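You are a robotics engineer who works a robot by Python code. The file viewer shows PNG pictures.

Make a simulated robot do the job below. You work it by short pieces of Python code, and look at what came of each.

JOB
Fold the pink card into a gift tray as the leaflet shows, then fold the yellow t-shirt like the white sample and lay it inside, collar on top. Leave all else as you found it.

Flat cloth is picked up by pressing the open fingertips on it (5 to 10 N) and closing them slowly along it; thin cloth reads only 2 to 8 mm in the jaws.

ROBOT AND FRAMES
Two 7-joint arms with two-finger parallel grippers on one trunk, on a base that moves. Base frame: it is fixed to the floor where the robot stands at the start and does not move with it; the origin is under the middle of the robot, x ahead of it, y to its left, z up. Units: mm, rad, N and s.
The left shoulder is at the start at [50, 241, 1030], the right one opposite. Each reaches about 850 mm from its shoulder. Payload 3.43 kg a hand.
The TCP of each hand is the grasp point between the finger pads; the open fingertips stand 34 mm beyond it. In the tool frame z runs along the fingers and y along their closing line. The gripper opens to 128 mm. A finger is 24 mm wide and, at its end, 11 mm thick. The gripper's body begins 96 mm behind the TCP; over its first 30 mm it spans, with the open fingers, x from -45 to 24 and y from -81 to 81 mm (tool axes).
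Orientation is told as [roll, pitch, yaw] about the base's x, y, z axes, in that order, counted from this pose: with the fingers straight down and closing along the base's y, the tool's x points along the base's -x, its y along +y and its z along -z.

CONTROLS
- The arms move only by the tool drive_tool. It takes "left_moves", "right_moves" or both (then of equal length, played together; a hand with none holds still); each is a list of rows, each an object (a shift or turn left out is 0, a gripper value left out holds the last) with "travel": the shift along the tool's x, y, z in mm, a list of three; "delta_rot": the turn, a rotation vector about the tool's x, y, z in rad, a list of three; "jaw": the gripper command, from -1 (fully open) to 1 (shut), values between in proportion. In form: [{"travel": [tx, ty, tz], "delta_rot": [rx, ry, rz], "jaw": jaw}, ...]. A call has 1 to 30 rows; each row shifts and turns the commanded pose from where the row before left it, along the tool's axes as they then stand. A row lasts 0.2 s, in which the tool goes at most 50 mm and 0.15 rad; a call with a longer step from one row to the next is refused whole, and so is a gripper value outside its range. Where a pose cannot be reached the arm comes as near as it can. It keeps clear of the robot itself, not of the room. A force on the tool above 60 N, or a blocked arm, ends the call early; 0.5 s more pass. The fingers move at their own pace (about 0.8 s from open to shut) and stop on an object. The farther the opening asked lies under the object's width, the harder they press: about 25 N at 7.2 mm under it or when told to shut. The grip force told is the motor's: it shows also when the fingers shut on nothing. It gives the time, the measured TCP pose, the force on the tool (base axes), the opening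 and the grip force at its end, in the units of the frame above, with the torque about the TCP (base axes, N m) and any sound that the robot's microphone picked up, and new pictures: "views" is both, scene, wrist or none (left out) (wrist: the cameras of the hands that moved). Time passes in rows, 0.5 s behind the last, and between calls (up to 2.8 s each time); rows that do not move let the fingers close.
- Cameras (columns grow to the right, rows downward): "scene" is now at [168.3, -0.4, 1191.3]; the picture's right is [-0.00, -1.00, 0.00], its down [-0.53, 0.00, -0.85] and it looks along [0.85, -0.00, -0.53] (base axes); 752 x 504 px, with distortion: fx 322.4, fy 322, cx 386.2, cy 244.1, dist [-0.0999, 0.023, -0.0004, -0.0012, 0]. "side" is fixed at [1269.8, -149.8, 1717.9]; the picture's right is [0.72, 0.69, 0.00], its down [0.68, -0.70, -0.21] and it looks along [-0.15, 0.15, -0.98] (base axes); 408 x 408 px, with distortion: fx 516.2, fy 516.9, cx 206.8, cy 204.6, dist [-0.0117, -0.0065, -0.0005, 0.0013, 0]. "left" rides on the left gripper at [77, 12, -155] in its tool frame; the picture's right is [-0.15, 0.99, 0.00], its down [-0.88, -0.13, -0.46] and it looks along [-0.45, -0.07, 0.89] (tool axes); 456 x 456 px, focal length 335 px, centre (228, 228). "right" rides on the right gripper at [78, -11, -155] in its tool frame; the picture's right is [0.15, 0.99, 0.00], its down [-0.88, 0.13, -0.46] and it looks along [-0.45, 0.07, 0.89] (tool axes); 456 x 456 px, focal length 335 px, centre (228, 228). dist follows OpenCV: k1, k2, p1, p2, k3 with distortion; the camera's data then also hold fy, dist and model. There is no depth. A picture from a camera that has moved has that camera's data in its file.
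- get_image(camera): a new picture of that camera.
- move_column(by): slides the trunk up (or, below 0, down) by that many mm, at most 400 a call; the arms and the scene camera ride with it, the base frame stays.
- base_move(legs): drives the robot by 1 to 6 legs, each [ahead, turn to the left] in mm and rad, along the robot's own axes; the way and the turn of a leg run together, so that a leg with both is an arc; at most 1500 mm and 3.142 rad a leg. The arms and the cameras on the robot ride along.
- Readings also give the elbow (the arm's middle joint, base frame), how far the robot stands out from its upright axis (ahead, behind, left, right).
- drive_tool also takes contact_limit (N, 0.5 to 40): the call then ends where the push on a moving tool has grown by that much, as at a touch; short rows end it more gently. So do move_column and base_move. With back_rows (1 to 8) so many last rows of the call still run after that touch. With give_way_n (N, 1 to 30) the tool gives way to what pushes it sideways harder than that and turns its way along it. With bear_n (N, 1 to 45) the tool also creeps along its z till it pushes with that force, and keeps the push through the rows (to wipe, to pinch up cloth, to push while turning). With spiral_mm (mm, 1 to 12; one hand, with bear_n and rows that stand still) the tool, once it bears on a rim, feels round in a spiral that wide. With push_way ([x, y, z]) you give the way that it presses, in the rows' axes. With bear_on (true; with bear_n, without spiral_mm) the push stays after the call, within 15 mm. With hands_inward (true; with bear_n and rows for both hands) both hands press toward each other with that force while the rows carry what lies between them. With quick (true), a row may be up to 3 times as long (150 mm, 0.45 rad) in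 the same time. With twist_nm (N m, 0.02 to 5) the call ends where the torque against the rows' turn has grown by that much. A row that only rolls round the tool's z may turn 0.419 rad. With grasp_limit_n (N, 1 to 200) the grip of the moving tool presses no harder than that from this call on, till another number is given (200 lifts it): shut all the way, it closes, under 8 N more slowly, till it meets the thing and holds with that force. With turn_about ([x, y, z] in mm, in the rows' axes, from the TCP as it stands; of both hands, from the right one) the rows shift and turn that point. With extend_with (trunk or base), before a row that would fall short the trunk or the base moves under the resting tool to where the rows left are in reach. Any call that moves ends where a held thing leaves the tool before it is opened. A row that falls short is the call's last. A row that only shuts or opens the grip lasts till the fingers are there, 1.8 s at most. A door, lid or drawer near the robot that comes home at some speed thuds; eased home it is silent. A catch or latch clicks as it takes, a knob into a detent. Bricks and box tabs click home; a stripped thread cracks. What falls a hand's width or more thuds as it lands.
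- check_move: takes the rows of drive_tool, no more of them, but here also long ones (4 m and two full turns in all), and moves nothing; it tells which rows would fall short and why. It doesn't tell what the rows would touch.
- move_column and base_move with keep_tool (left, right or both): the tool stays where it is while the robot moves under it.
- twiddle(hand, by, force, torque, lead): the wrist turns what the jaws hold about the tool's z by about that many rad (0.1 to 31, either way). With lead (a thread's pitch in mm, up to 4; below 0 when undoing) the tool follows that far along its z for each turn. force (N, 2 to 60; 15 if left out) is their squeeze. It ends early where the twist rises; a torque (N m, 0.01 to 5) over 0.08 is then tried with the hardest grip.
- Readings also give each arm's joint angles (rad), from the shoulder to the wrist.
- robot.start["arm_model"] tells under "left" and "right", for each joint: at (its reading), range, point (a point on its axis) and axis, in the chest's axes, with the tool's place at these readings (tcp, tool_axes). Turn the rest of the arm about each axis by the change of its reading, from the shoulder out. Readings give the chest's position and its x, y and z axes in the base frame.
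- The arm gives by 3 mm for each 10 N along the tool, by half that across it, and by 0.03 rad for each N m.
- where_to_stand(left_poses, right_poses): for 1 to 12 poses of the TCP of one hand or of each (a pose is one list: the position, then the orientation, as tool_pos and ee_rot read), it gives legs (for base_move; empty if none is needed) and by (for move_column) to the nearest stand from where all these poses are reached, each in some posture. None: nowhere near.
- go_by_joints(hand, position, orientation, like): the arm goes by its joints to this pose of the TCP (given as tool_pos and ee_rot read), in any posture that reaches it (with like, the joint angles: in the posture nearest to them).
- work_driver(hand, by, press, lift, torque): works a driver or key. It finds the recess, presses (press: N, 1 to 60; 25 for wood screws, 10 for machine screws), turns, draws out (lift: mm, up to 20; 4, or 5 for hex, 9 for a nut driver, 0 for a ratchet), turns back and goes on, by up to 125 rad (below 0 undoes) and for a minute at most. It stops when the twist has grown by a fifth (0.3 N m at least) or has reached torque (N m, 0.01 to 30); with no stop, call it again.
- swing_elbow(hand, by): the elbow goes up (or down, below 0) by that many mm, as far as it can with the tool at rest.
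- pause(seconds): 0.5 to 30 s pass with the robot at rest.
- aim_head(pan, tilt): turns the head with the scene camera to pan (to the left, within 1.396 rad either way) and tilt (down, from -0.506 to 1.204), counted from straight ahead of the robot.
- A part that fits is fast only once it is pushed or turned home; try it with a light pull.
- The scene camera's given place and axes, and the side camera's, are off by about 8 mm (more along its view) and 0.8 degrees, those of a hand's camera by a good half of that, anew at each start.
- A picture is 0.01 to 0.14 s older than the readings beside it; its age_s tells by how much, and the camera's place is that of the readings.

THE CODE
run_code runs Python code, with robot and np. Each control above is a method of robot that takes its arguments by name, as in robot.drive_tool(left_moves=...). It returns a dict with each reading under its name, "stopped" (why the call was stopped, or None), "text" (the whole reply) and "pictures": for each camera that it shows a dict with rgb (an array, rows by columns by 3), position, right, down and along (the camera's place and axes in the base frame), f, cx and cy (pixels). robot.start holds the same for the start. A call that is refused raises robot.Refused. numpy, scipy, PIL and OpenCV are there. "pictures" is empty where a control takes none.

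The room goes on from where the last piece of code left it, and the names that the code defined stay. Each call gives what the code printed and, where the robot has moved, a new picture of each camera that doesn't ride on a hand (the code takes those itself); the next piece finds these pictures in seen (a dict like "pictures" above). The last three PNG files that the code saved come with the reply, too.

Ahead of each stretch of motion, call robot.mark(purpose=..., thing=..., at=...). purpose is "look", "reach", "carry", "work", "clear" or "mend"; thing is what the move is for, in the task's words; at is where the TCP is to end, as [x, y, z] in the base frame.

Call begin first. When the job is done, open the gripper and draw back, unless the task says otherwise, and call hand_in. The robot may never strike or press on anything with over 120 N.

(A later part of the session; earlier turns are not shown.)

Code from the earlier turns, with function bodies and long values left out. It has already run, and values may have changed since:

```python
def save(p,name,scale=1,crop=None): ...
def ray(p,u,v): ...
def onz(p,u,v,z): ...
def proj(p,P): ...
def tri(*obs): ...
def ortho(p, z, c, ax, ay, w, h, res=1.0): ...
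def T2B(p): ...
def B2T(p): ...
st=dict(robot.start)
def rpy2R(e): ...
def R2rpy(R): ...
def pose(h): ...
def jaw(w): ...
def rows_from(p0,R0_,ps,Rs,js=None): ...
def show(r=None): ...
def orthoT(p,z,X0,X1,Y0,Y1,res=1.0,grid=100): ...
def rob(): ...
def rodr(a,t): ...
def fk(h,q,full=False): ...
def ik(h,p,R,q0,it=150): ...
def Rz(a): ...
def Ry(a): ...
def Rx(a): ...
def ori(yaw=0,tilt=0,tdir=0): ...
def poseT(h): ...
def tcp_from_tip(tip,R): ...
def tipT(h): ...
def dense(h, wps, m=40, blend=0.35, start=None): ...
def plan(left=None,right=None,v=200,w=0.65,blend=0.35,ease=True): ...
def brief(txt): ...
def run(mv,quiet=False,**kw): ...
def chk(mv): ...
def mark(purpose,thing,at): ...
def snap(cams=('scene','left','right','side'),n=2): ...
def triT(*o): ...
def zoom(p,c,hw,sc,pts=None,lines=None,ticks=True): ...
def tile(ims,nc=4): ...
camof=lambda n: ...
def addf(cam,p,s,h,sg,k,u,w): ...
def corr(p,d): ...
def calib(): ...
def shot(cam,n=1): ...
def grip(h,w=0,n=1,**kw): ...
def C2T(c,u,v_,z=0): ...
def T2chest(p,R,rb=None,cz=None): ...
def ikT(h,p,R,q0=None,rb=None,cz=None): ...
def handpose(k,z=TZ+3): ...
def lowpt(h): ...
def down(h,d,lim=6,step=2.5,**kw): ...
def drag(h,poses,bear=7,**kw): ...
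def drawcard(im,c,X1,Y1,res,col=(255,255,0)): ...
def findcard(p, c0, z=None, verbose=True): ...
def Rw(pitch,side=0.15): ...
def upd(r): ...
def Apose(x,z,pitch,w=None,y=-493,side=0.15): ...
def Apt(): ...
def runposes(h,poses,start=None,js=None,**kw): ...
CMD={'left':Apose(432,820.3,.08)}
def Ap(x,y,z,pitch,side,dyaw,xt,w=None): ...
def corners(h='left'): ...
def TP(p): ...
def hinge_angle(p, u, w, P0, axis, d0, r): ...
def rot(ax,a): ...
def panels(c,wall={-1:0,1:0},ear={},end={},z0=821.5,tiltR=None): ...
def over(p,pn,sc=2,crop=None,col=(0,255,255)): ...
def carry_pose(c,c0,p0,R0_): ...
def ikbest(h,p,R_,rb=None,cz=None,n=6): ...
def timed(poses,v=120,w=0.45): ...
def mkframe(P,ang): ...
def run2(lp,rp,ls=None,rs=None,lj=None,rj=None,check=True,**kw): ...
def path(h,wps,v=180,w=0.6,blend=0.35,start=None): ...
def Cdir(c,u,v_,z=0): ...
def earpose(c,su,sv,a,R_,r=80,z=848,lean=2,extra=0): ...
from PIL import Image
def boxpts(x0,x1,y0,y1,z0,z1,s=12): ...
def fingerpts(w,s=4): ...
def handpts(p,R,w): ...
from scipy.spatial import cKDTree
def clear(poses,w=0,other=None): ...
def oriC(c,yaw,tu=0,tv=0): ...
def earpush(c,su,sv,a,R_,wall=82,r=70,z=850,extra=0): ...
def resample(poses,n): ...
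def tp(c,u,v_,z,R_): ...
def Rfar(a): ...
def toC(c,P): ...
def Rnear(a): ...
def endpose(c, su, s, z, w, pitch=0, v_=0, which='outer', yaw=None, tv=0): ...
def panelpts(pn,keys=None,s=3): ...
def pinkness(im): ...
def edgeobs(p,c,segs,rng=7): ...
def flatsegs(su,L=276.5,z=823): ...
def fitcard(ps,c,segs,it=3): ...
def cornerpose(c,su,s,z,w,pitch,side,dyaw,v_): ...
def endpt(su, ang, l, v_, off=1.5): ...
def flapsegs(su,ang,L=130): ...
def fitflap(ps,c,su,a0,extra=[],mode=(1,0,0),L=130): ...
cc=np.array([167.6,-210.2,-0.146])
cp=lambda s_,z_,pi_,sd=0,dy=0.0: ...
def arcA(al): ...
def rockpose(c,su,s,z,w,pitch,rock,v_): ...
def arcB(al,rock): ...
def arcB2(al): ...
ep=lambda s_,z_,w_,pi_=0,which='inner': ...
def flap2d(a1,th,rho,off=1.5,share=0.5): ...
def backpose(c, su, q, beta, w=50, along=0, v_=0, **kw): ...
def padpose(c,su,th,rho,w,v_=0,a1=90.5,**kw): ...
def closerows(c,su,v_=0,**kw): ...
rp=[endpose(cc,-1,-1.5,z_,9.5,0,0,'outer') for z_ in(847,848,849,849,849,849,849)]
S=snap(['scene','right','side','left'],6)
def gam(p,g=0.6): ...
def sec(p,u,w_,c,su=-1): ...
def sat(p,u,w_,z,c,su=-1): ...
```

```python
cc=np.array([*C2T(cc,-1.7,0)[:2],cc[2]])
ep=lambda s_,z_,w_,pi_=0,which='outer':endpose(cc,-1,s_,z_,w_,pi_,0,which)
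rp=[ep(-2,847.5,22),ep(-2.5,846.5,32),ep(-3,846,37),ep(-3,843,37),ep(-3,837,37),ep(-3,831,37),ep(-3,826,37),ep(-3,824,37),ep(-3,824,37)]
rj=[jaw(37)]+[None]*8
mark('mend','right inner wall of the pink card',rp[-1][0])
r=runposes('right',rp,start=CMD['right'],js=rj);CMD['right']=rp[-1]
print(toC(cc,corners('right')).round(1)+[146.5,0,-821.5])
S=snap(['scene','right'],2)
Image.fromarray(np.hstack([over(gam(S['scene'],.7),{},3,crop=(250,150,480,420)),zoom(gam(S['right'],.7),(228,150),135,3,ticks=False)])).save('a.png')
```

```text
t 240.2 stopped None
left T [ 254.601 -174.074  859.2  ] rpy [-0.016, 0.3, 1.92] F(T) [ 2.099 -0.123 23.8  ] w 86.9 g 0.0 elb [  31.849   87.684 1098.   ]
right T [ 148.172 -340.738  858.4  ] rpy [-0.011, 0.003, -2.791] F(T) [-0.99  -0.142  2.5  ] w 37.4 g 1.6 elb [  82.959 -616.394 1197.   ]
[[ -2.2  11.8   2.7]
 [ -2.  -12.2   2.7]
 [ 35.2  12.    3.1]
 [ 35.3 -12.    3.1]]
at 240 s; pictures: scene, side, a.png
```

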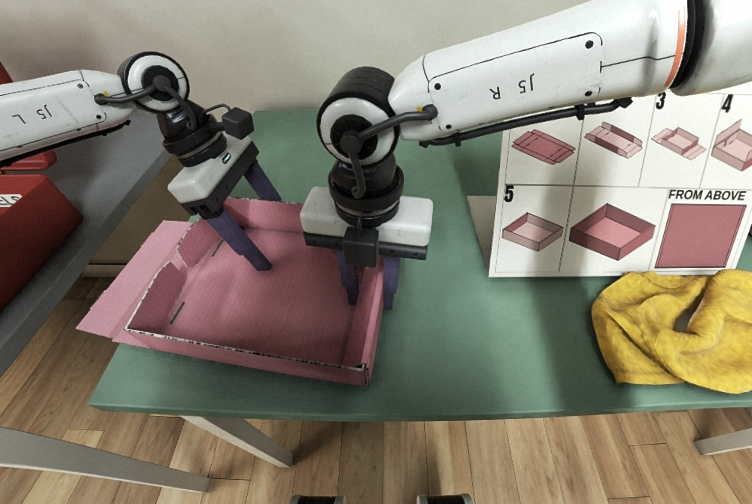

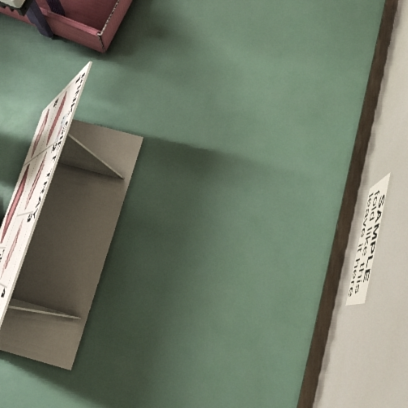

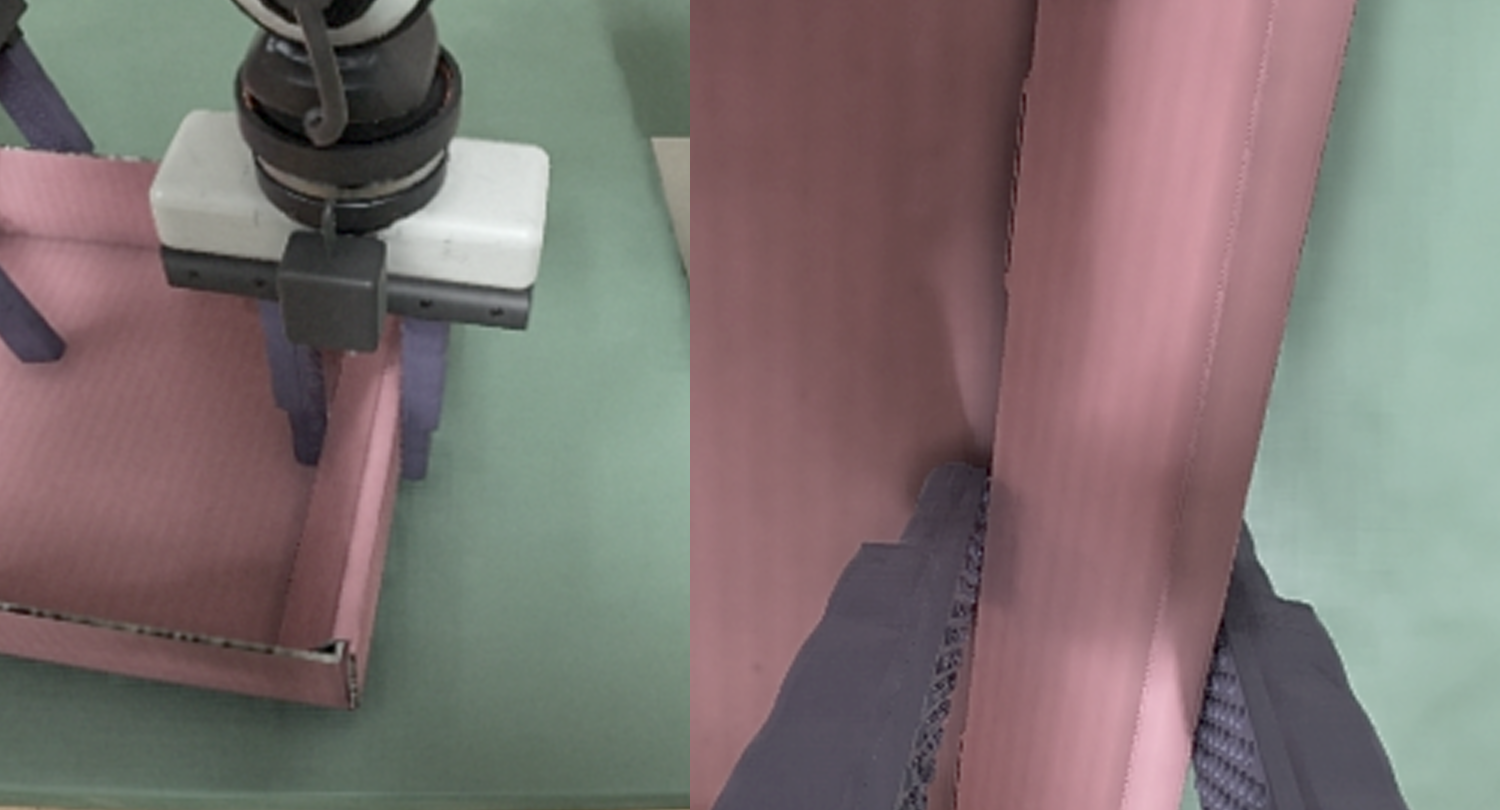

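```python
ws=[33,29,25,21,19,19,19,19,19]
rp=[ep(-1.8,824.2,w_) for w_ in ws];rj=[jaw(32),jaw(27),jaw(22),1.0]+[None]*5
mark('work','right inner wall of the pink card',rp[-1][0])
r=runposes('right',rp,start=CMD['right'],js=rj);CMD['right']=rp[-1]
print(toC(cc,corners('right')).round(1)+[146.5,0,-821.5])
S=snap(['scene','right'],2)
Image.fromarray(np.hstack([over(gam(S['scene'],.7),{},3,crop=(250,150,480,420)),zoom(gam(S['right'],.7),(228,150),135,3,ticks=False)])).save('a.png')
```

```text
t 243.2 stopped None
left T [ 254.649 -173.986  859.1  ] rpy [-0.016, 0.298, 1.92] F(T) [ 2.092  0.906 23.6  ] w 86.9 g 0.0 elb [  31.849   87.684 1099.   ]
right T [ 146.324 -353.066  858.2  ] rpy [0.005, 0.003, -2.784] F(T) [-0.915 -7.708  2.1  ] w 8.8 g 20.9 elb [  81.748 -624.851 1198.   ]
left_mean force [1.47, 1.62, 23.49]
right_mean force [1.21, -4.41, 1.34]
[[ -0.8  11.8   2.8]
 [ -0.8 -12.2   2.7]
 [  8.   11.8   2.7]
 [  8.  -12.2   2.6]]
at 243 s; pictures: scene, side, a.png
```

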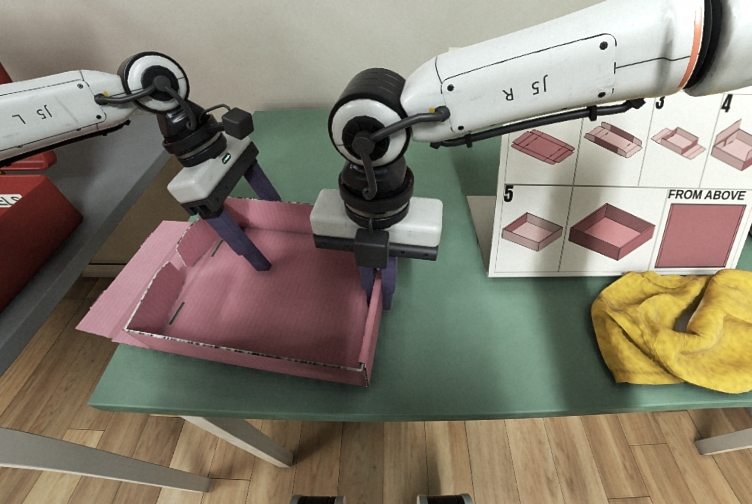

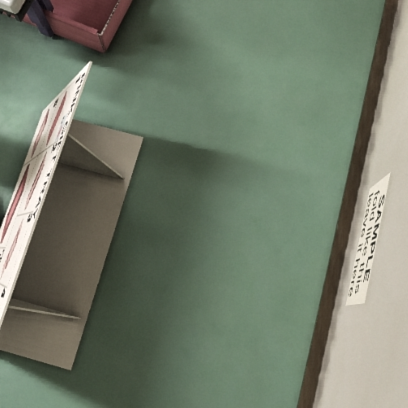

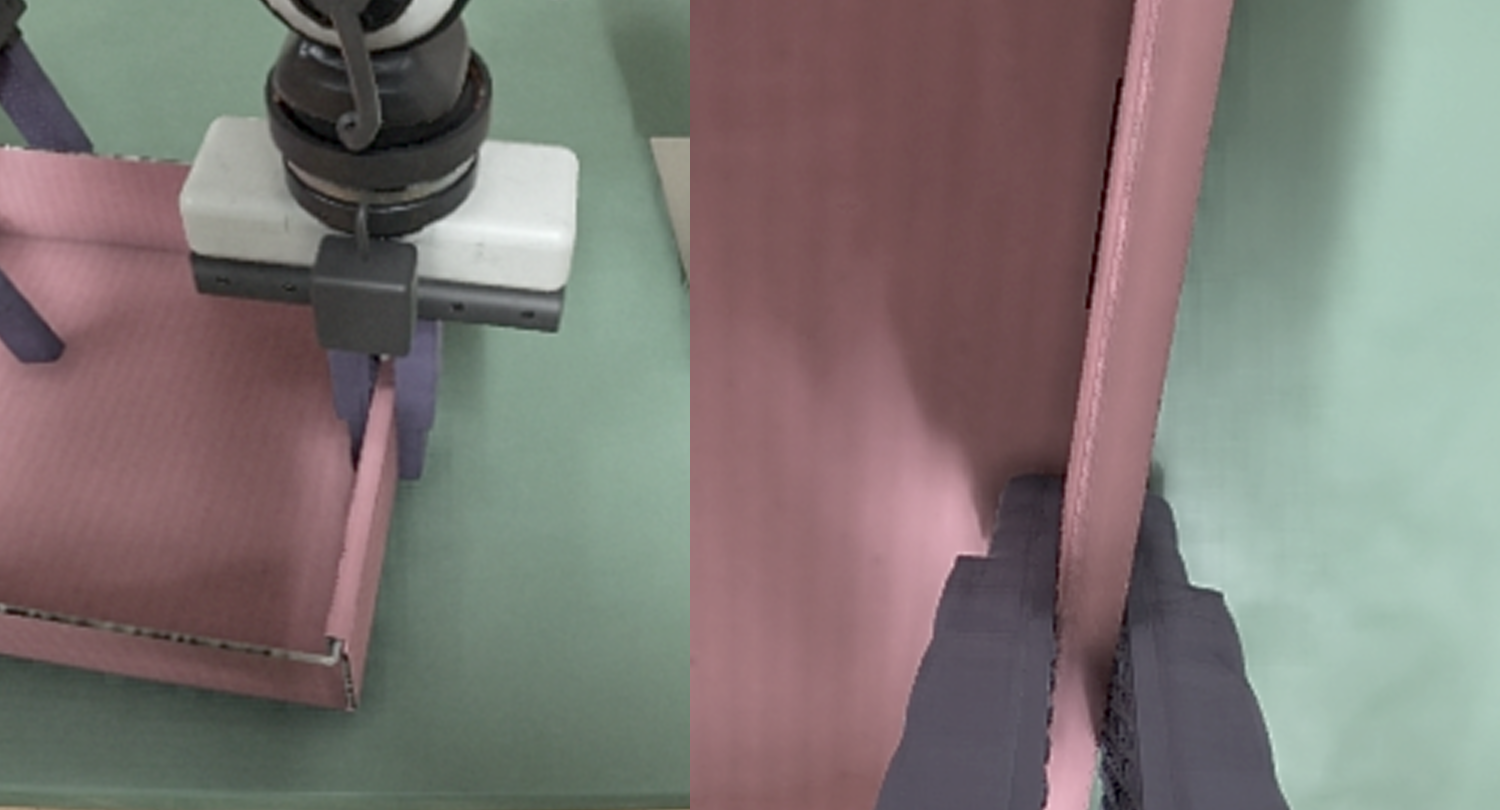

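```python
print(r['text']);print(list(r.keys()))
S=snap(['scene','right','side'],5)
Image.fromarray(np.hstack([zoom(gam(S['scene']),(362,355),38,10,ticks=False),zoom(gam(S['side']),(85,35),38,10,ticks=False)])).save('a.png')
Image.fromarray(zoom(gam(S['right'],0.55),(245,70),70,7)).save('b.png')
```

```text
t: 243.2
left_tool_pos: [683.1, 251.5, 859.1]
left_ee_rot: [-0.016, 0.298, 1.92]
left_wrist_force: [1.4, 1.8, 23.6]
left_mean force: [1.47, 1.62, 23.49]
left_ft_torque: [-0.2, 1.06, -0.06]
left_grip_width: 86.9
left_grasp_force: 0.0
left_joint angles: [1.665, 0.763, -1.695, 1.531, -1.257, 1.335, -0.997]
left_elbow: [362.0, 374.0, 1099.0]
right_tool_pos: [674.1, 42.4, 858.2]
right_ee_rot: [0.005, 0.003, -2.784]
right_wrist_force: [2.9, -7.2, 2.1]
right_mean force: [1.21, -4.41, 1.34]
right_ft_torque: [-0.53, -0.22, 0.12]
right_grip_width: 8.8
right_grasp_force: 20.9
right_joint angles: [1.993, 0.157, -1.993, 1.723, -1.182, 1.196, 1.545]
right_elbow: [748.0, -227.0, 1198.0]
right joints allow a turn about the tool's z of: [1.92, -4.538]
trunk travel left (down, up): [-250.0, 151.0]
robot x, y, heading: [323.9, -150.0, 0.505]
stands out: [580.0, 280.0, 510.0, 330.0]
chest position: [322.4, -151.9, 1078.7]
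chest axes: [[0.876, 0.4822, 0.0019], [-0.4822, 0.876, 0.0014], [-0.001, -0.0021, 1.0]]
head pan, tilt: [0.002, 0.85]
['stopped', 'text', 't', 'left_tool_pos', 'left_ee_rot', 'left_wrist_force', 'left_mean force', 'left_ft_torque', 'left_grip_width', 'left_grasp_force', 'left_joint angles', 'left_elbow', 'right_tool_pos', 'right_ee_rot', 'right_wrist_force', 'right_mean force', 'right_ft_torque', 'right_grip_width', 'right_grasp_force', 'right_joint angles', 'right_elbow', "right joints allow a turn about the tool's z of", 'trunk travel left (down, up)', 'robot x, y, heading', 'stands out', 'chest position', 'chest axes', 'head pan, tilt', 'pictures']
at 243 s; pictures: a.png, b.png
```

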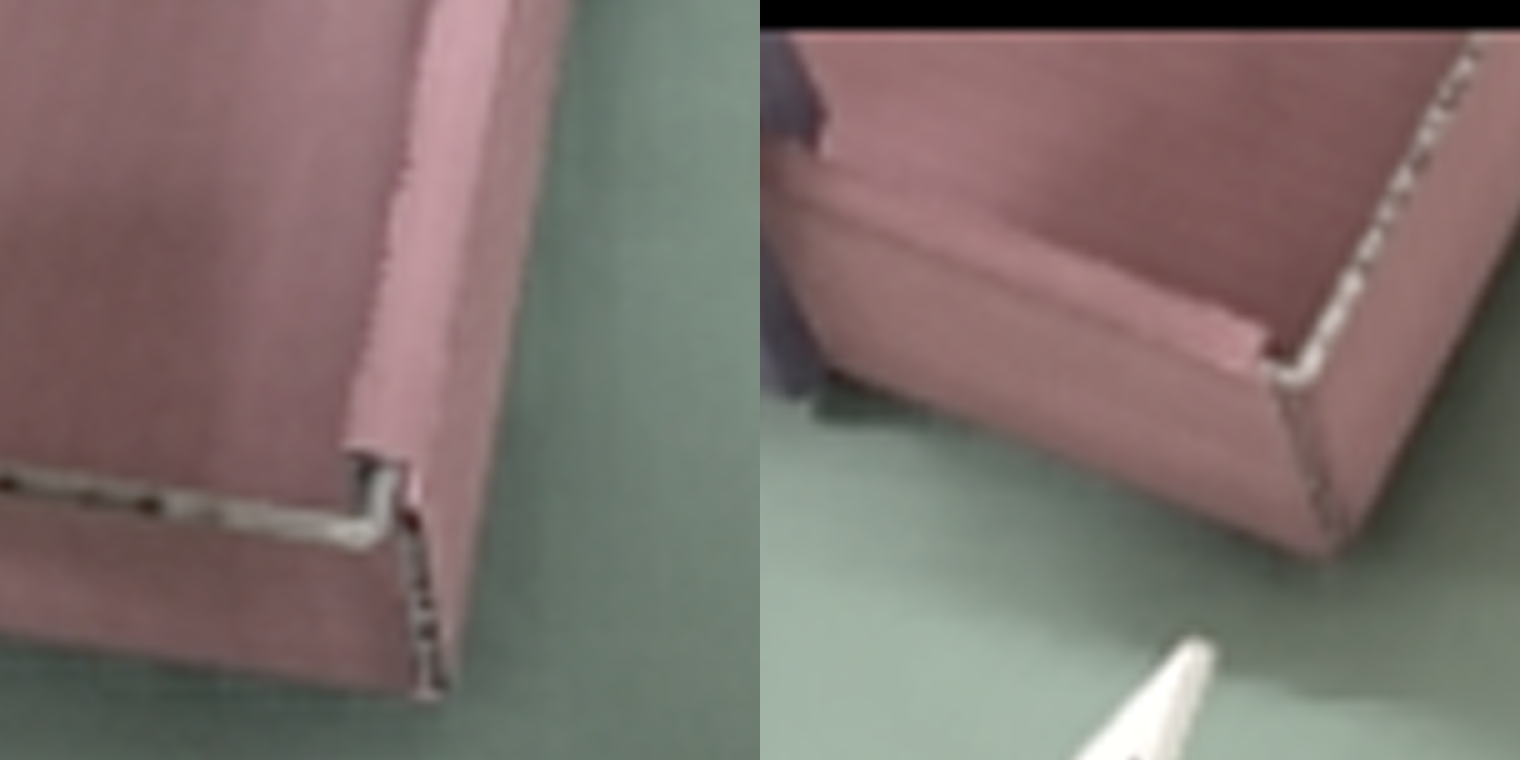

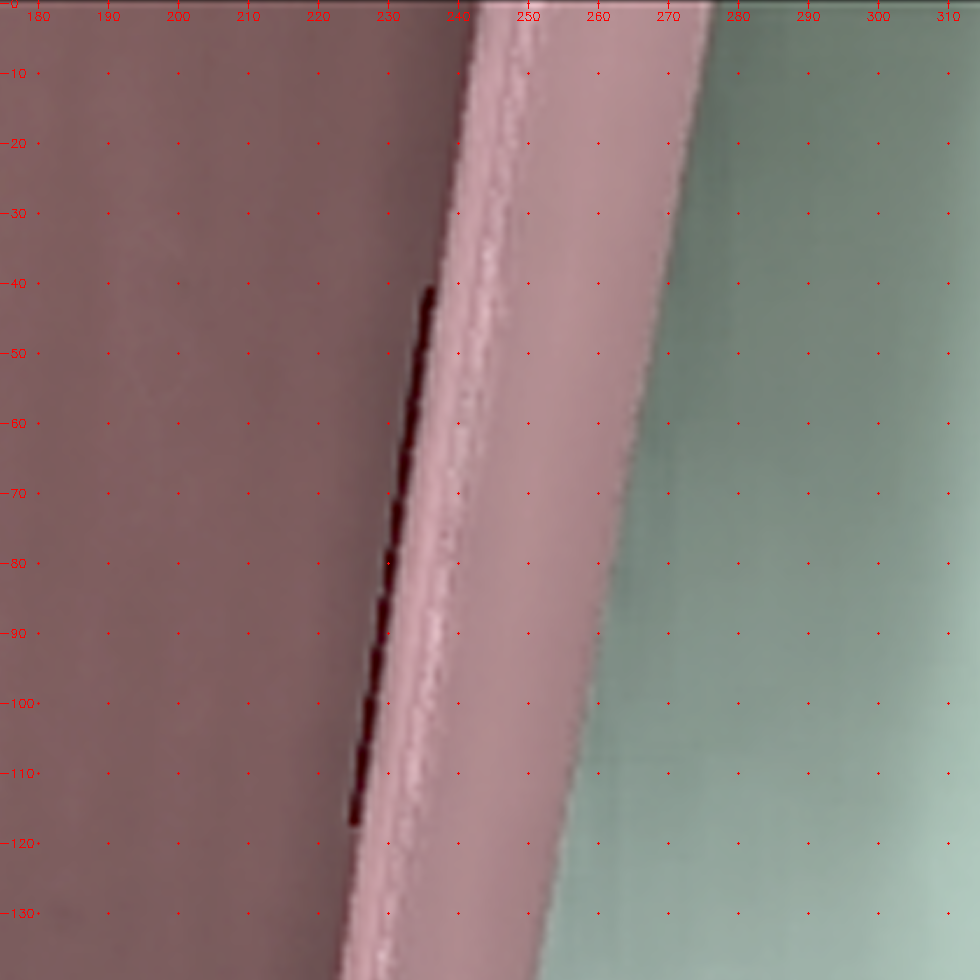

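```python
print(st['t'])
ep=lambda s_,z_,w_,pi_=0,which='outer':endpose(cc,-1,s_,z_,w_,pi_,0,which)
rp=[ep(0.5,824,9),ep(-0.8,823.5,9),ep(-1,823,9),ep(-1,823,9),ep(-1,823,9),ep(-1,823,9)]
r=runposes('right',rp,start=CMD['right'],js=[1.0]+[None]*5,grasp_limit_n=7);CMD['right']=rp[-1]
print(toC(cc,corners('right')).round(1)+[146.5,0,-821.5])
S=snap(['scene','right','side'],3)
Image.fromarray(np.hstack([zoom(gam(S['scene']),(362,355),35,10,ticks=False),zoom(gam(S['right'],0.55),(245,70),70,5,ticks=False)])).save('a.png')
```

```text
243.2
t 244.5 stopped None
left T [ 254.562 -173.938  859.2  ] rpy [-0.016, 0.3, 1.92] F(T) [ 2.067  0.236 23.6  ] w 86.9 g 0.1 elb [  31.849   87.684 1099.   ]
right T [ 146.355 -353.425  858.   ] rpy [-0.003, 0.002, -2.784] F(T) [-0.401 -1.149  3.3  ] w 9.2 g 8.3 elb [  81.665 -627.086 1198.   ]
left_mean force [1.75, 1.39, 23.72]
right_mean force [0.23, -1.36, 3.37]
[[ -1.1  11.9   2.5]
 [ -1.1 -12.1   2.5]
 [  8.1  11.9   2.5]
 [  8.1 -12.1   2.5]]
at 245 s; pictures: scene, side, a.png
```

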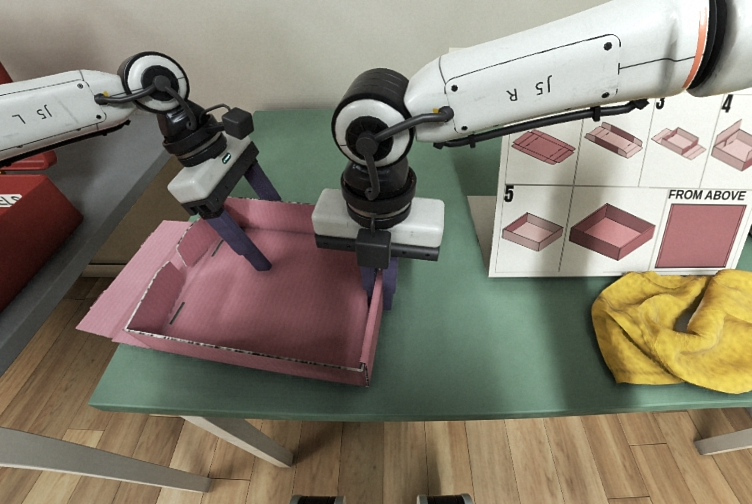

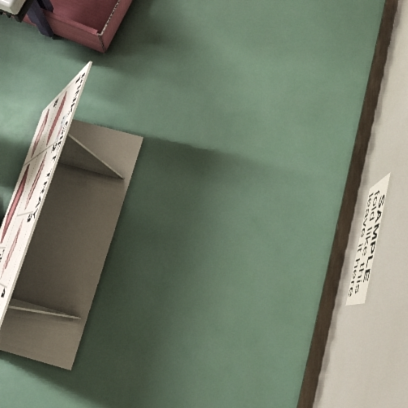

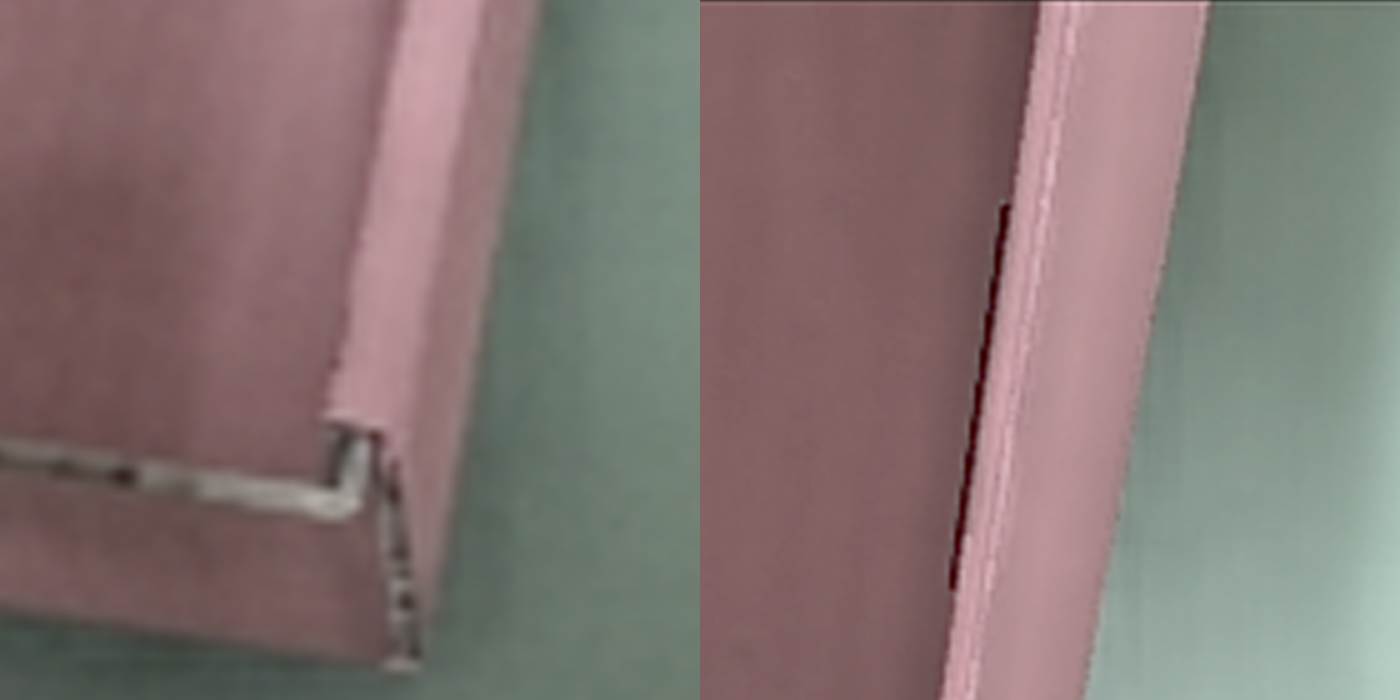

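```python
rp=[ep(-1.2,824,9.5),ep(-1.8,824,13),ep(-1.8,824.2,14),ep(-1.8,824.5,14),ep(-1.8,828,14),ep(-1.8,832,14),ep(-1.8,834,14),ep(-1.5,834,11),ep(-1.1,834,9.2),ep(-1.1,834,9.2),ep(-1.1,834,9.2),ep(-1.1,834,9.2)]
rj=[jaw(14)]+[None]*5+[1.0]+[None]*5
r=runposes('right',rp,start=CMD['right'],js=rj,grasp_limit_n=15);CMD['right']=rp[-1]
print(toC(cc,corners('right')).round(1)+[146.5,0,-821.5])
S=snap(['scene','right'],3)
Image.fromarray(np.hstack([zoom(gam(S['scene']),(362,355),35,10,ticks=False),zoom(gam(S['right'],0.55),(245,70),70,5,ticks=False)])).save('a.png')
```

```text
t 247.0 stopped None
left T [ 254.61 -173.85  859.1 ] rpy [-0.016, 0.3, 1.92] F(T) [ 1.996  0.731 23.8  ] w 86.9 g 0.1 elb [  31.849   87.684 1099.   ]
right T [ 145.821 -353.36   867.1  ] rpy [-0.004, 0.007, -2.787] F(T) [-0.739 -3.016  0.7  ] w 9.2 g 13.2 elb [  79.827 -628.36  1203.   ]
left_mean force [1.26, 1.42, 23.71]
right_mean force [0.63, -2.78, 0.66]
[[ -1.1  11.5  11.7]
 [ -1.1 -12.5  11.5]
 [  8.1  11.5  11.7]
 [  8.1 -12.5  11.5]]
at 247 s; pictures: scene, side, a.png
```

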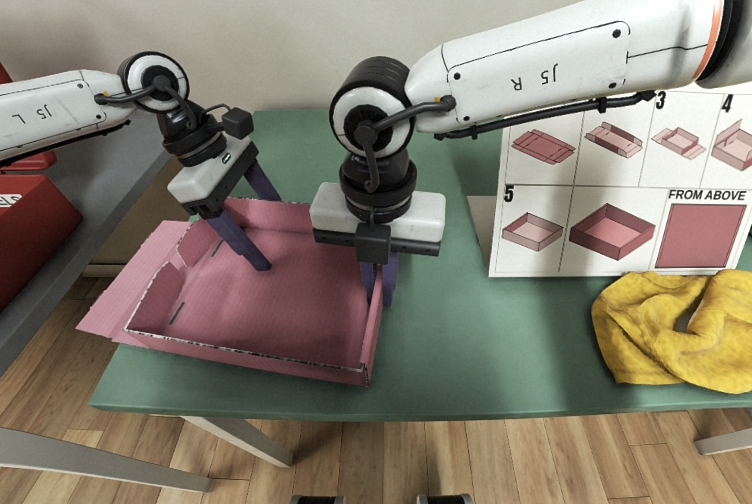

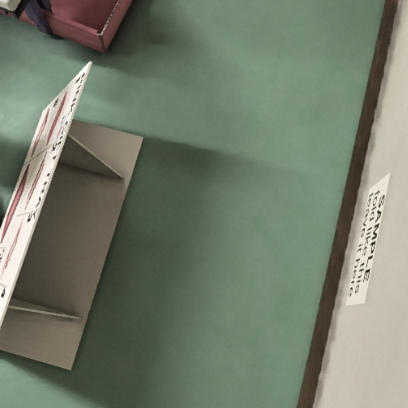

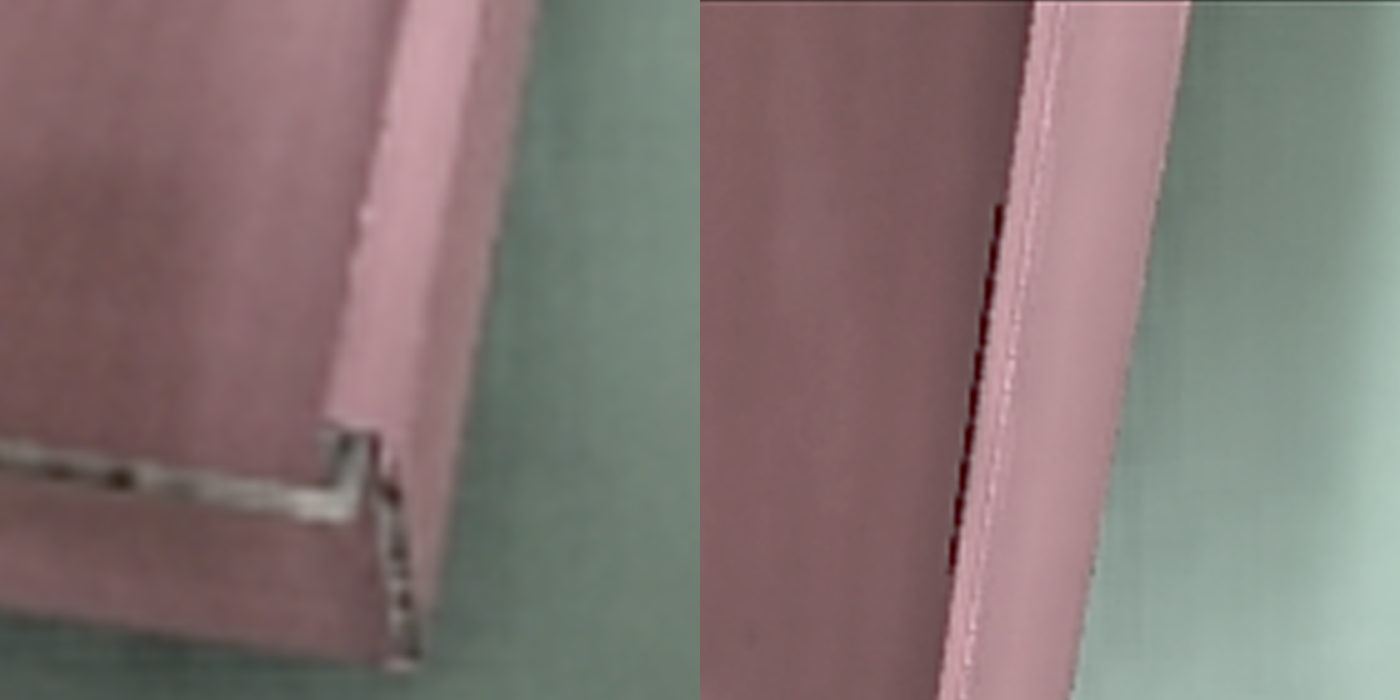

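```python
rp=[ep(-1.6,z_,9.2) for z_ in(832,830,828,826,824,822,820,819,819,819)]
r=runposes('right',rp,start=CMD['right']);CMD['right']=rp[-1]
print(toC(cc,corners('right')).round(1)+[146.5,0,-821.5])
S=snap(['scene','right'],3)
Image.fromarray(np.hstack([zoom(gam(S['scene']),(362,355),35,10,ticks=False),zoom(gam(S['right'],0.55),(245,70),70,5,ticks=False)])).save('a.png')
```

```text
>> heard: click, click
t 249.1 stopped None
left T [ 254.386 -173.842  859.3  ] rpy [-0.019, 0.298, 1.918] F(T) [ 2.938  0.785 23.1  ] w 86.7 g 0.1 elb [  32.329   88.561 1098.   ]
right T [ 146.268 -353.377  860.8  ] rpy [-0.005, 0.005, -2.784] F(T) [-3.494 -3.673 16.   ] w 9.2 g 13.8 elb [  81.184 -627.963 1198.   ]
left_mean force [2.21, 1.97, 23.14]
right_mean force [-1.24, -4.84, 16.27]
[[ -1.   11.9   5.3]
 [ -1.  -12.1   5.2]
 [  8.2  11.9   5.4]
 [  8.2 -12.1   5.3]]
at 249 s; pictures: scene, side, a.png
```

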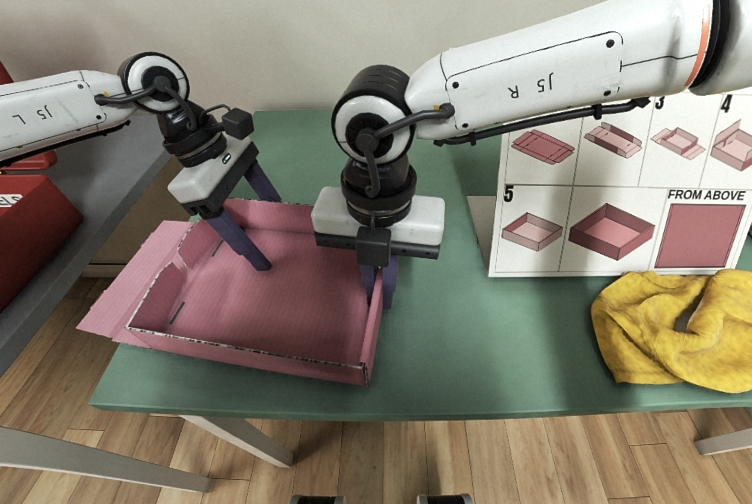

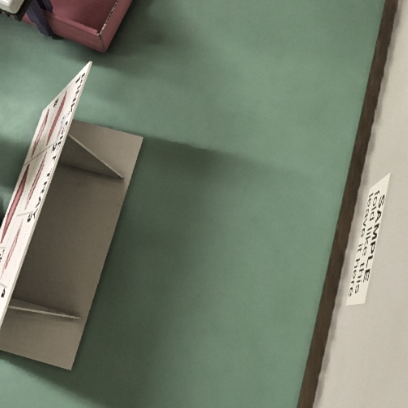

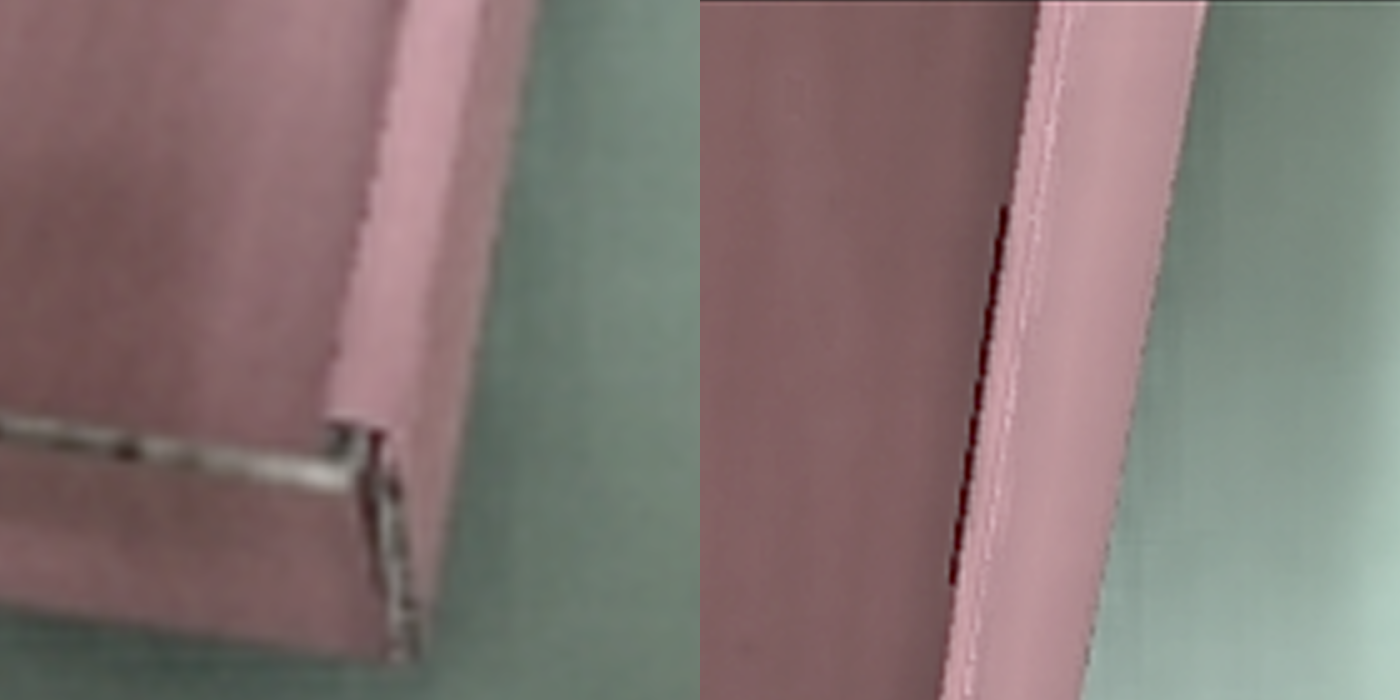

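```python
cA=cc.copy();cB=np.array([*C2T(cA,-35,0)[:2],cA[2]])
pm,Rm=poseT('right');g0=ep(-1.0,826.8,9.2)
rp=[(0.5*(CMD['right'][0]+g0[0]),g0[1]),g0,g0,g0,g0]+[(g0[0]+Cdir(cA,-d,0),g0[1]) for d in(2,7,14,21,28,33,35,35)]
rj=[None]*len(rp);rj[-1]=-1.0
eB=lambda s_,z_,w_,pi_=0,which='outer':endpose(cB,-1,s_,z_,w_,pi_,0,which)
rp+=[rp[-1],eB(-2.5,827,20),eB(-2.5,827.5,50),eB(-2.5,828,85,-0.01),eB(-2.5,828,115,-0.02),eB(-2.5,828,128,-0.03),eB(-2.5,824,128,-0.03),eB(-2.5,820,128,-0.03),eB(-2.5,817.5,128,-0.03)]
rj+=[None]*(len(rp)-len(rj))
pl,Rl=poseT('left')
hovL=backpose(cB,1,np.array([-139,850.]),0.25,along=13)
up=(pl+[0,0,1.5]+Cdir(cA,0,2),Rl)
lp=[(0.5*(CMD['left'][0]+pl),Rl),up,(up[0]+[0,0,3],Rl)]+path('left',[(up[0]+[0,0,76]+Cdir(cA,12,0),Rl,None),(hovL[0]+[0,0,64]+Cdir(cA,-10,0),hovL[1],None),(*hovL,None)],v=150,w=0.68,blend=0.35,start=(up[0]+[0,0,3],Rl))
lj=[None]*len(lp);lj[1]=jaw(97);lj[9]=jaw(50)
n=max(len(lp),len(rp));L=lp+[lp[-1]]*(n-len(lp));Rr=rp+[rp[-1]]*(n-len(rp))
print(len(lp),len(rp));print(np.array([clear([L[i]],97 if i<11 else 50,(*Rr[i],9 if i<13 else 128))[0] for i in range(n)]).T)
sh=np.interp(range(n),[4,12],[0,35]);fc=[]
for i,(p,R) in enumerate(L):
    ci=np.array([*C2T(cA,-sh[i],0)[:2],cA[2]]);K_=cKDTree(panelpts(panels(ci,{-1:90,1:88},{(1,-1):84,(1,1):80,(-1,1):90,(-1,-1):90}),['w','e'],4))
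    fc.append(int(K_.query(p+fingerpts(97 if i<11 else 50)@R.T)[0].min()))
print(fc)
st0=backpose(cB,1,np.array([-126,821.5]),0.28,along=14);print('start clearance',clear([st0],50),(st0[0]+fingerpts(50)@st0[1].T)[:,1].min(),ikT('left',*st0))
c_=chk({'left_moves':rows_from(*CMD['left'],[a for a,b in L],[b for a,b in L]),'right_moves':rows_from(*CMD['right'],[a for a,b in Rr],[b for a,b in Rr])})
```

```text
21 22
[[290. 289. 289. 291. 297. 307. 322. 342. 363. 378. 396. 415. 437. 461. 478. 493. 509. 523. 532. 534. 535. 535.]
 [242. 243. 243. 241. 237. 229. 217. 202. 186. 171. 156. 142. 126. 116. 103.  88.  72.  68.  53.  33.  25.  25.]
 [ 61.  60.  60.  63.  74.  98. 117. 136. 158. 179. 196. 219. 232. 246. 258. 260. 260. 259. 261. 266. 268. 268.]]
[8, 11, 11, 11, 12, 13, 14, 13, 11, 18, 35, 24, 33, 45, 59, 75, 92, 106, 113, 117, 118, 118]
start clearance [[525.  25. 999.]] 17.042290231600425 (array([ 1.723,  1.209, -1.843,  1.441, -1.218,  1.434,  0.034]), np.float64(0.024358803061877887), np.float64(5.3306020980057434e-05))
22 rows: every row is in reach
at 249 s; pictures: scene, side
```

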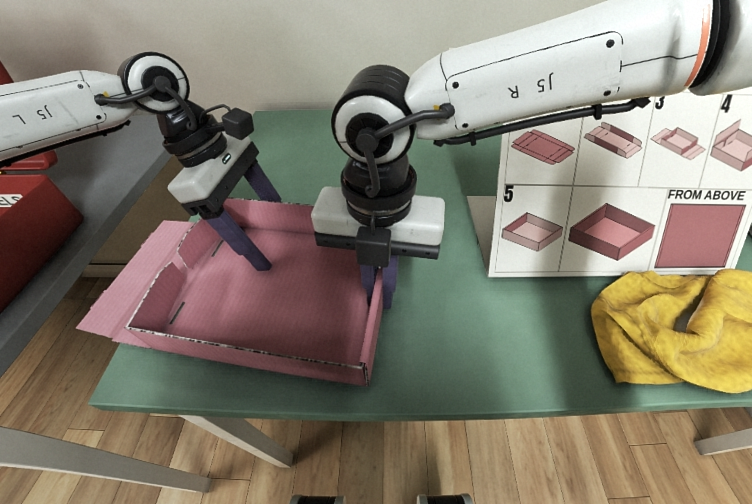

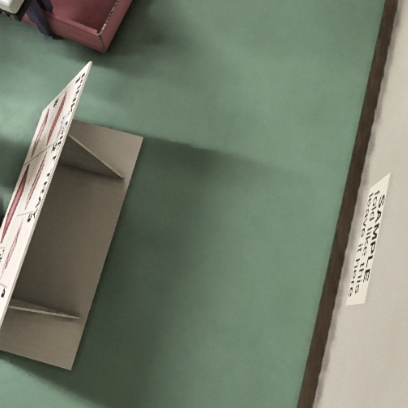

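```python
hovL=backpose(cB,1,np.array([-136,858.]),0.2,along=13)
lp=[(0.5*(CMD['left'][0]+pl),Rl),up,(up[0]+[0,0,3],Rl)]+path('left',[(up[0]+[0,0,76]+Cdir(cA,12,0),Rl,None),(hovL[0]+[0,0,56]+Cdir(cA,-10,0),hovL[1],None),(*hovL,None)],v=150,w=0.68,blend=0.35,start=(up[0]+[0,0,3],Rl))
lj=[None]*len(lp);lj[1]=jaw(97);lj[9]=jaw(50)
print(clear(lp,50).min(0))
mark('reach','left end flap of the pink card',hovL[0])
r=run2(lp,rp,CMD['left'],CMD['right'],lj,rj)
S=snap(['scene','left','right','side'],2)
cs=fitcard([S['scene']],cB,flatsegs(1));cl_=fitcard([S['left']],cB,flatsegs(1));print(cB,cs,cl_)
pn=panels(cB,{-1:90,1:89},{(1,-1):84,(1,1):80,(-1,1):90,(-1,-1):90},{-1:(90,90,90)})
Image.fromarray(over(S['scene'],pn,2,crop=(0,50,550,450))).save('a.png')
Image.fromarray(np.hstack([over(S['left'],pn,1.5),over(S['right'],{},1.5)])).save('b.png')
print(toC(cB,corners('right')).round(1))
```

```text
[289.  40. 999.]
22 rows: every row is in reach
t 254.0 stopped None
left T [209.06   70.679 870.6  ] rpy [0.195, -0.005, -2.791] F(T) [1.504 1.913 0.1  ] w 50.6 g 0.0 elb [ -77.434  169.19  1107.   ]
right T [ 150.411 -328.739  856.7  ] rpy [-0.003, 0.003, -2.784] F(T) [-5.317 -5.753 15.   ] w 126.9 g 0.0 elb [  84.338 -603.467 1195.   ]
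[ 162.261 -246.51    -0.146] (array([ 164.012, -237.825,   -0.155]), 15, 0.03) (array([ -2186.057, -16278.486,     -0.21 ]), 0, nan)
[[-146.4   12.5  822.5]
 [-146.5  -11.5  822.5]
 [ -19.5   12.2  822.9]
 [ -19.6  -11.8  822.9]]
at 254 s; pictures: scene, side, a.png, b.png
```

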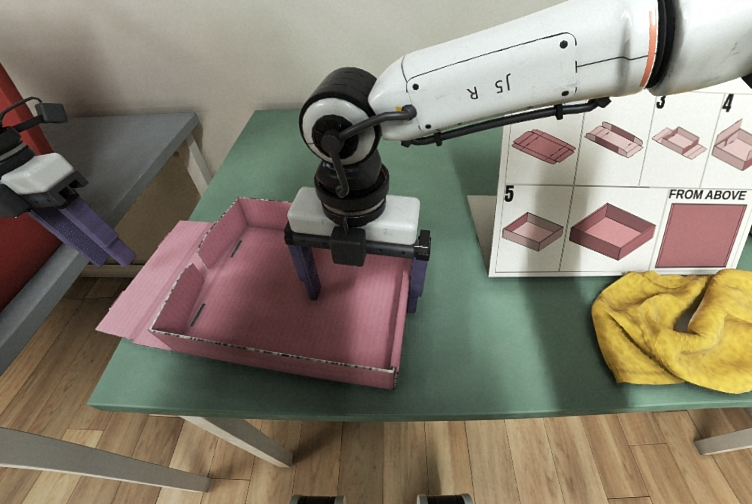

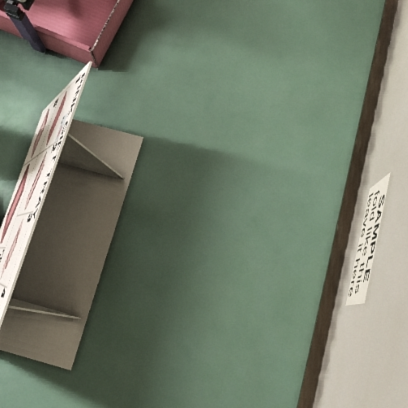

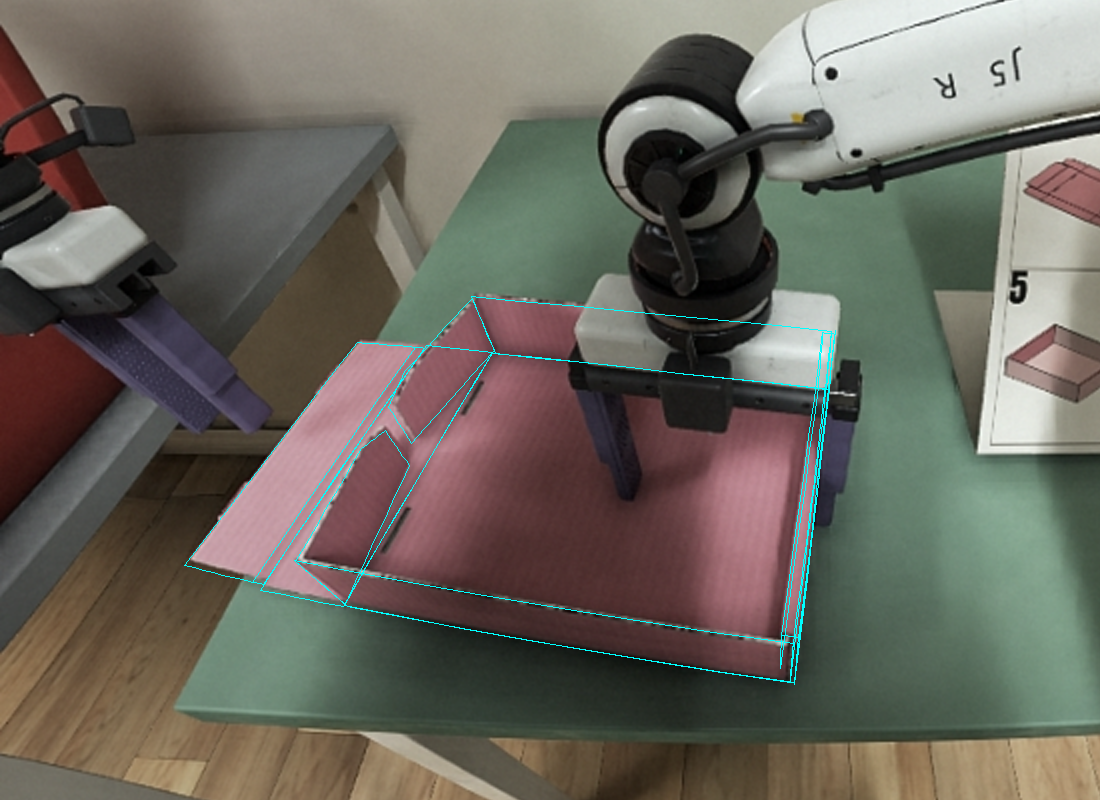

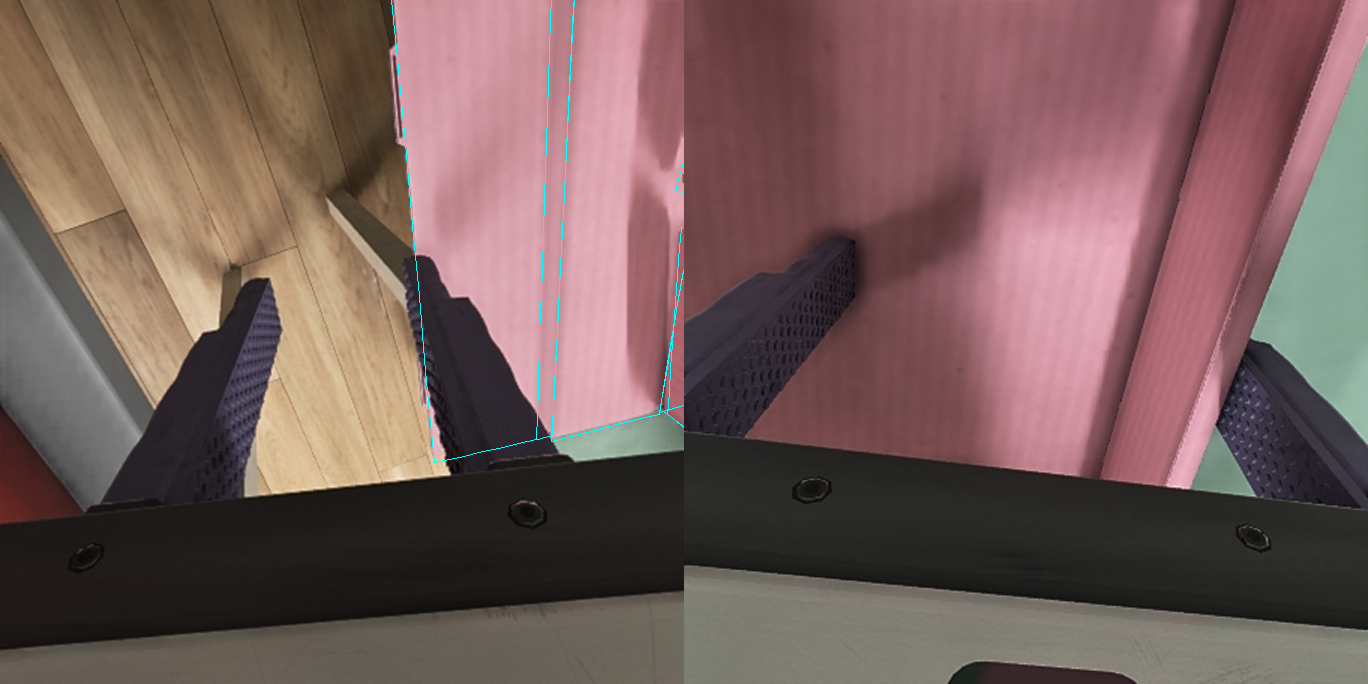

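```python
cc=cB.copy()
bp=lambda q,b_,al=14:backpose(cc,1,np.array(q,float),b_,along=al)
lp=[bp([-136,850],0.2),bp([-135.5,838],0.2),bp([-135,827],0.21),bp([-133.5,822],0.22),bp([-130,821.5],0.22),bp([-126.5,822],0.22)]
for al,rr in[(1.5,125.5),(4,125.3),(7,125),(11,125),(15.5,125),(20,125),(25,125),(29,125),(31,125),(31,125)]:
    a=np.radians(al);lp.append(bp([-rr*np.cos(a),821.5+rr*np.sin(a)],np.interp(al,[0,25],[0.22,0.3])))
print(clear(lp,50).min(0))
mark('work','left end flap of the pink card',lp[-1][0])
r=runposes('left',lp,start=CMD['left']);CMD['left']=lp[-1]
S=snap(['scene','left'],2)
pn=panels(cB,{-1:90,1:89},{(1,-1):84,(1,1):80,(-1,1):90,(-1,-1):90},{-1:(90,90,90),1:(27,5,5)})
Image.fromarray(over(S['scene'],pn,2,crop=(0,50,550,450))).save('a.png')
Image.fromarray(over(S['left'],pn,1.5)).save('b.png')
```

```text
[512.  28. 999.]
t 257.4 stopped None
left T [205.053  46.081 894.   ] rpy [0.295, -0.002, -2.789] F(T) [-0.211  7.526  0.8  ] w 49.5 g 0.1 elb [ -78.312  169.67  1107.   ]
right T [ 150.459 -328.651  856.8  ] rpy [-0.003, 0.003, -2.784] F(T) [-4.887 -6.217 14.6  ] w 126.7 g 0.0 elb [  84.338 -603.467 1195.   ]
at 257 s; pictures: scene, side, a.png, b.png
```

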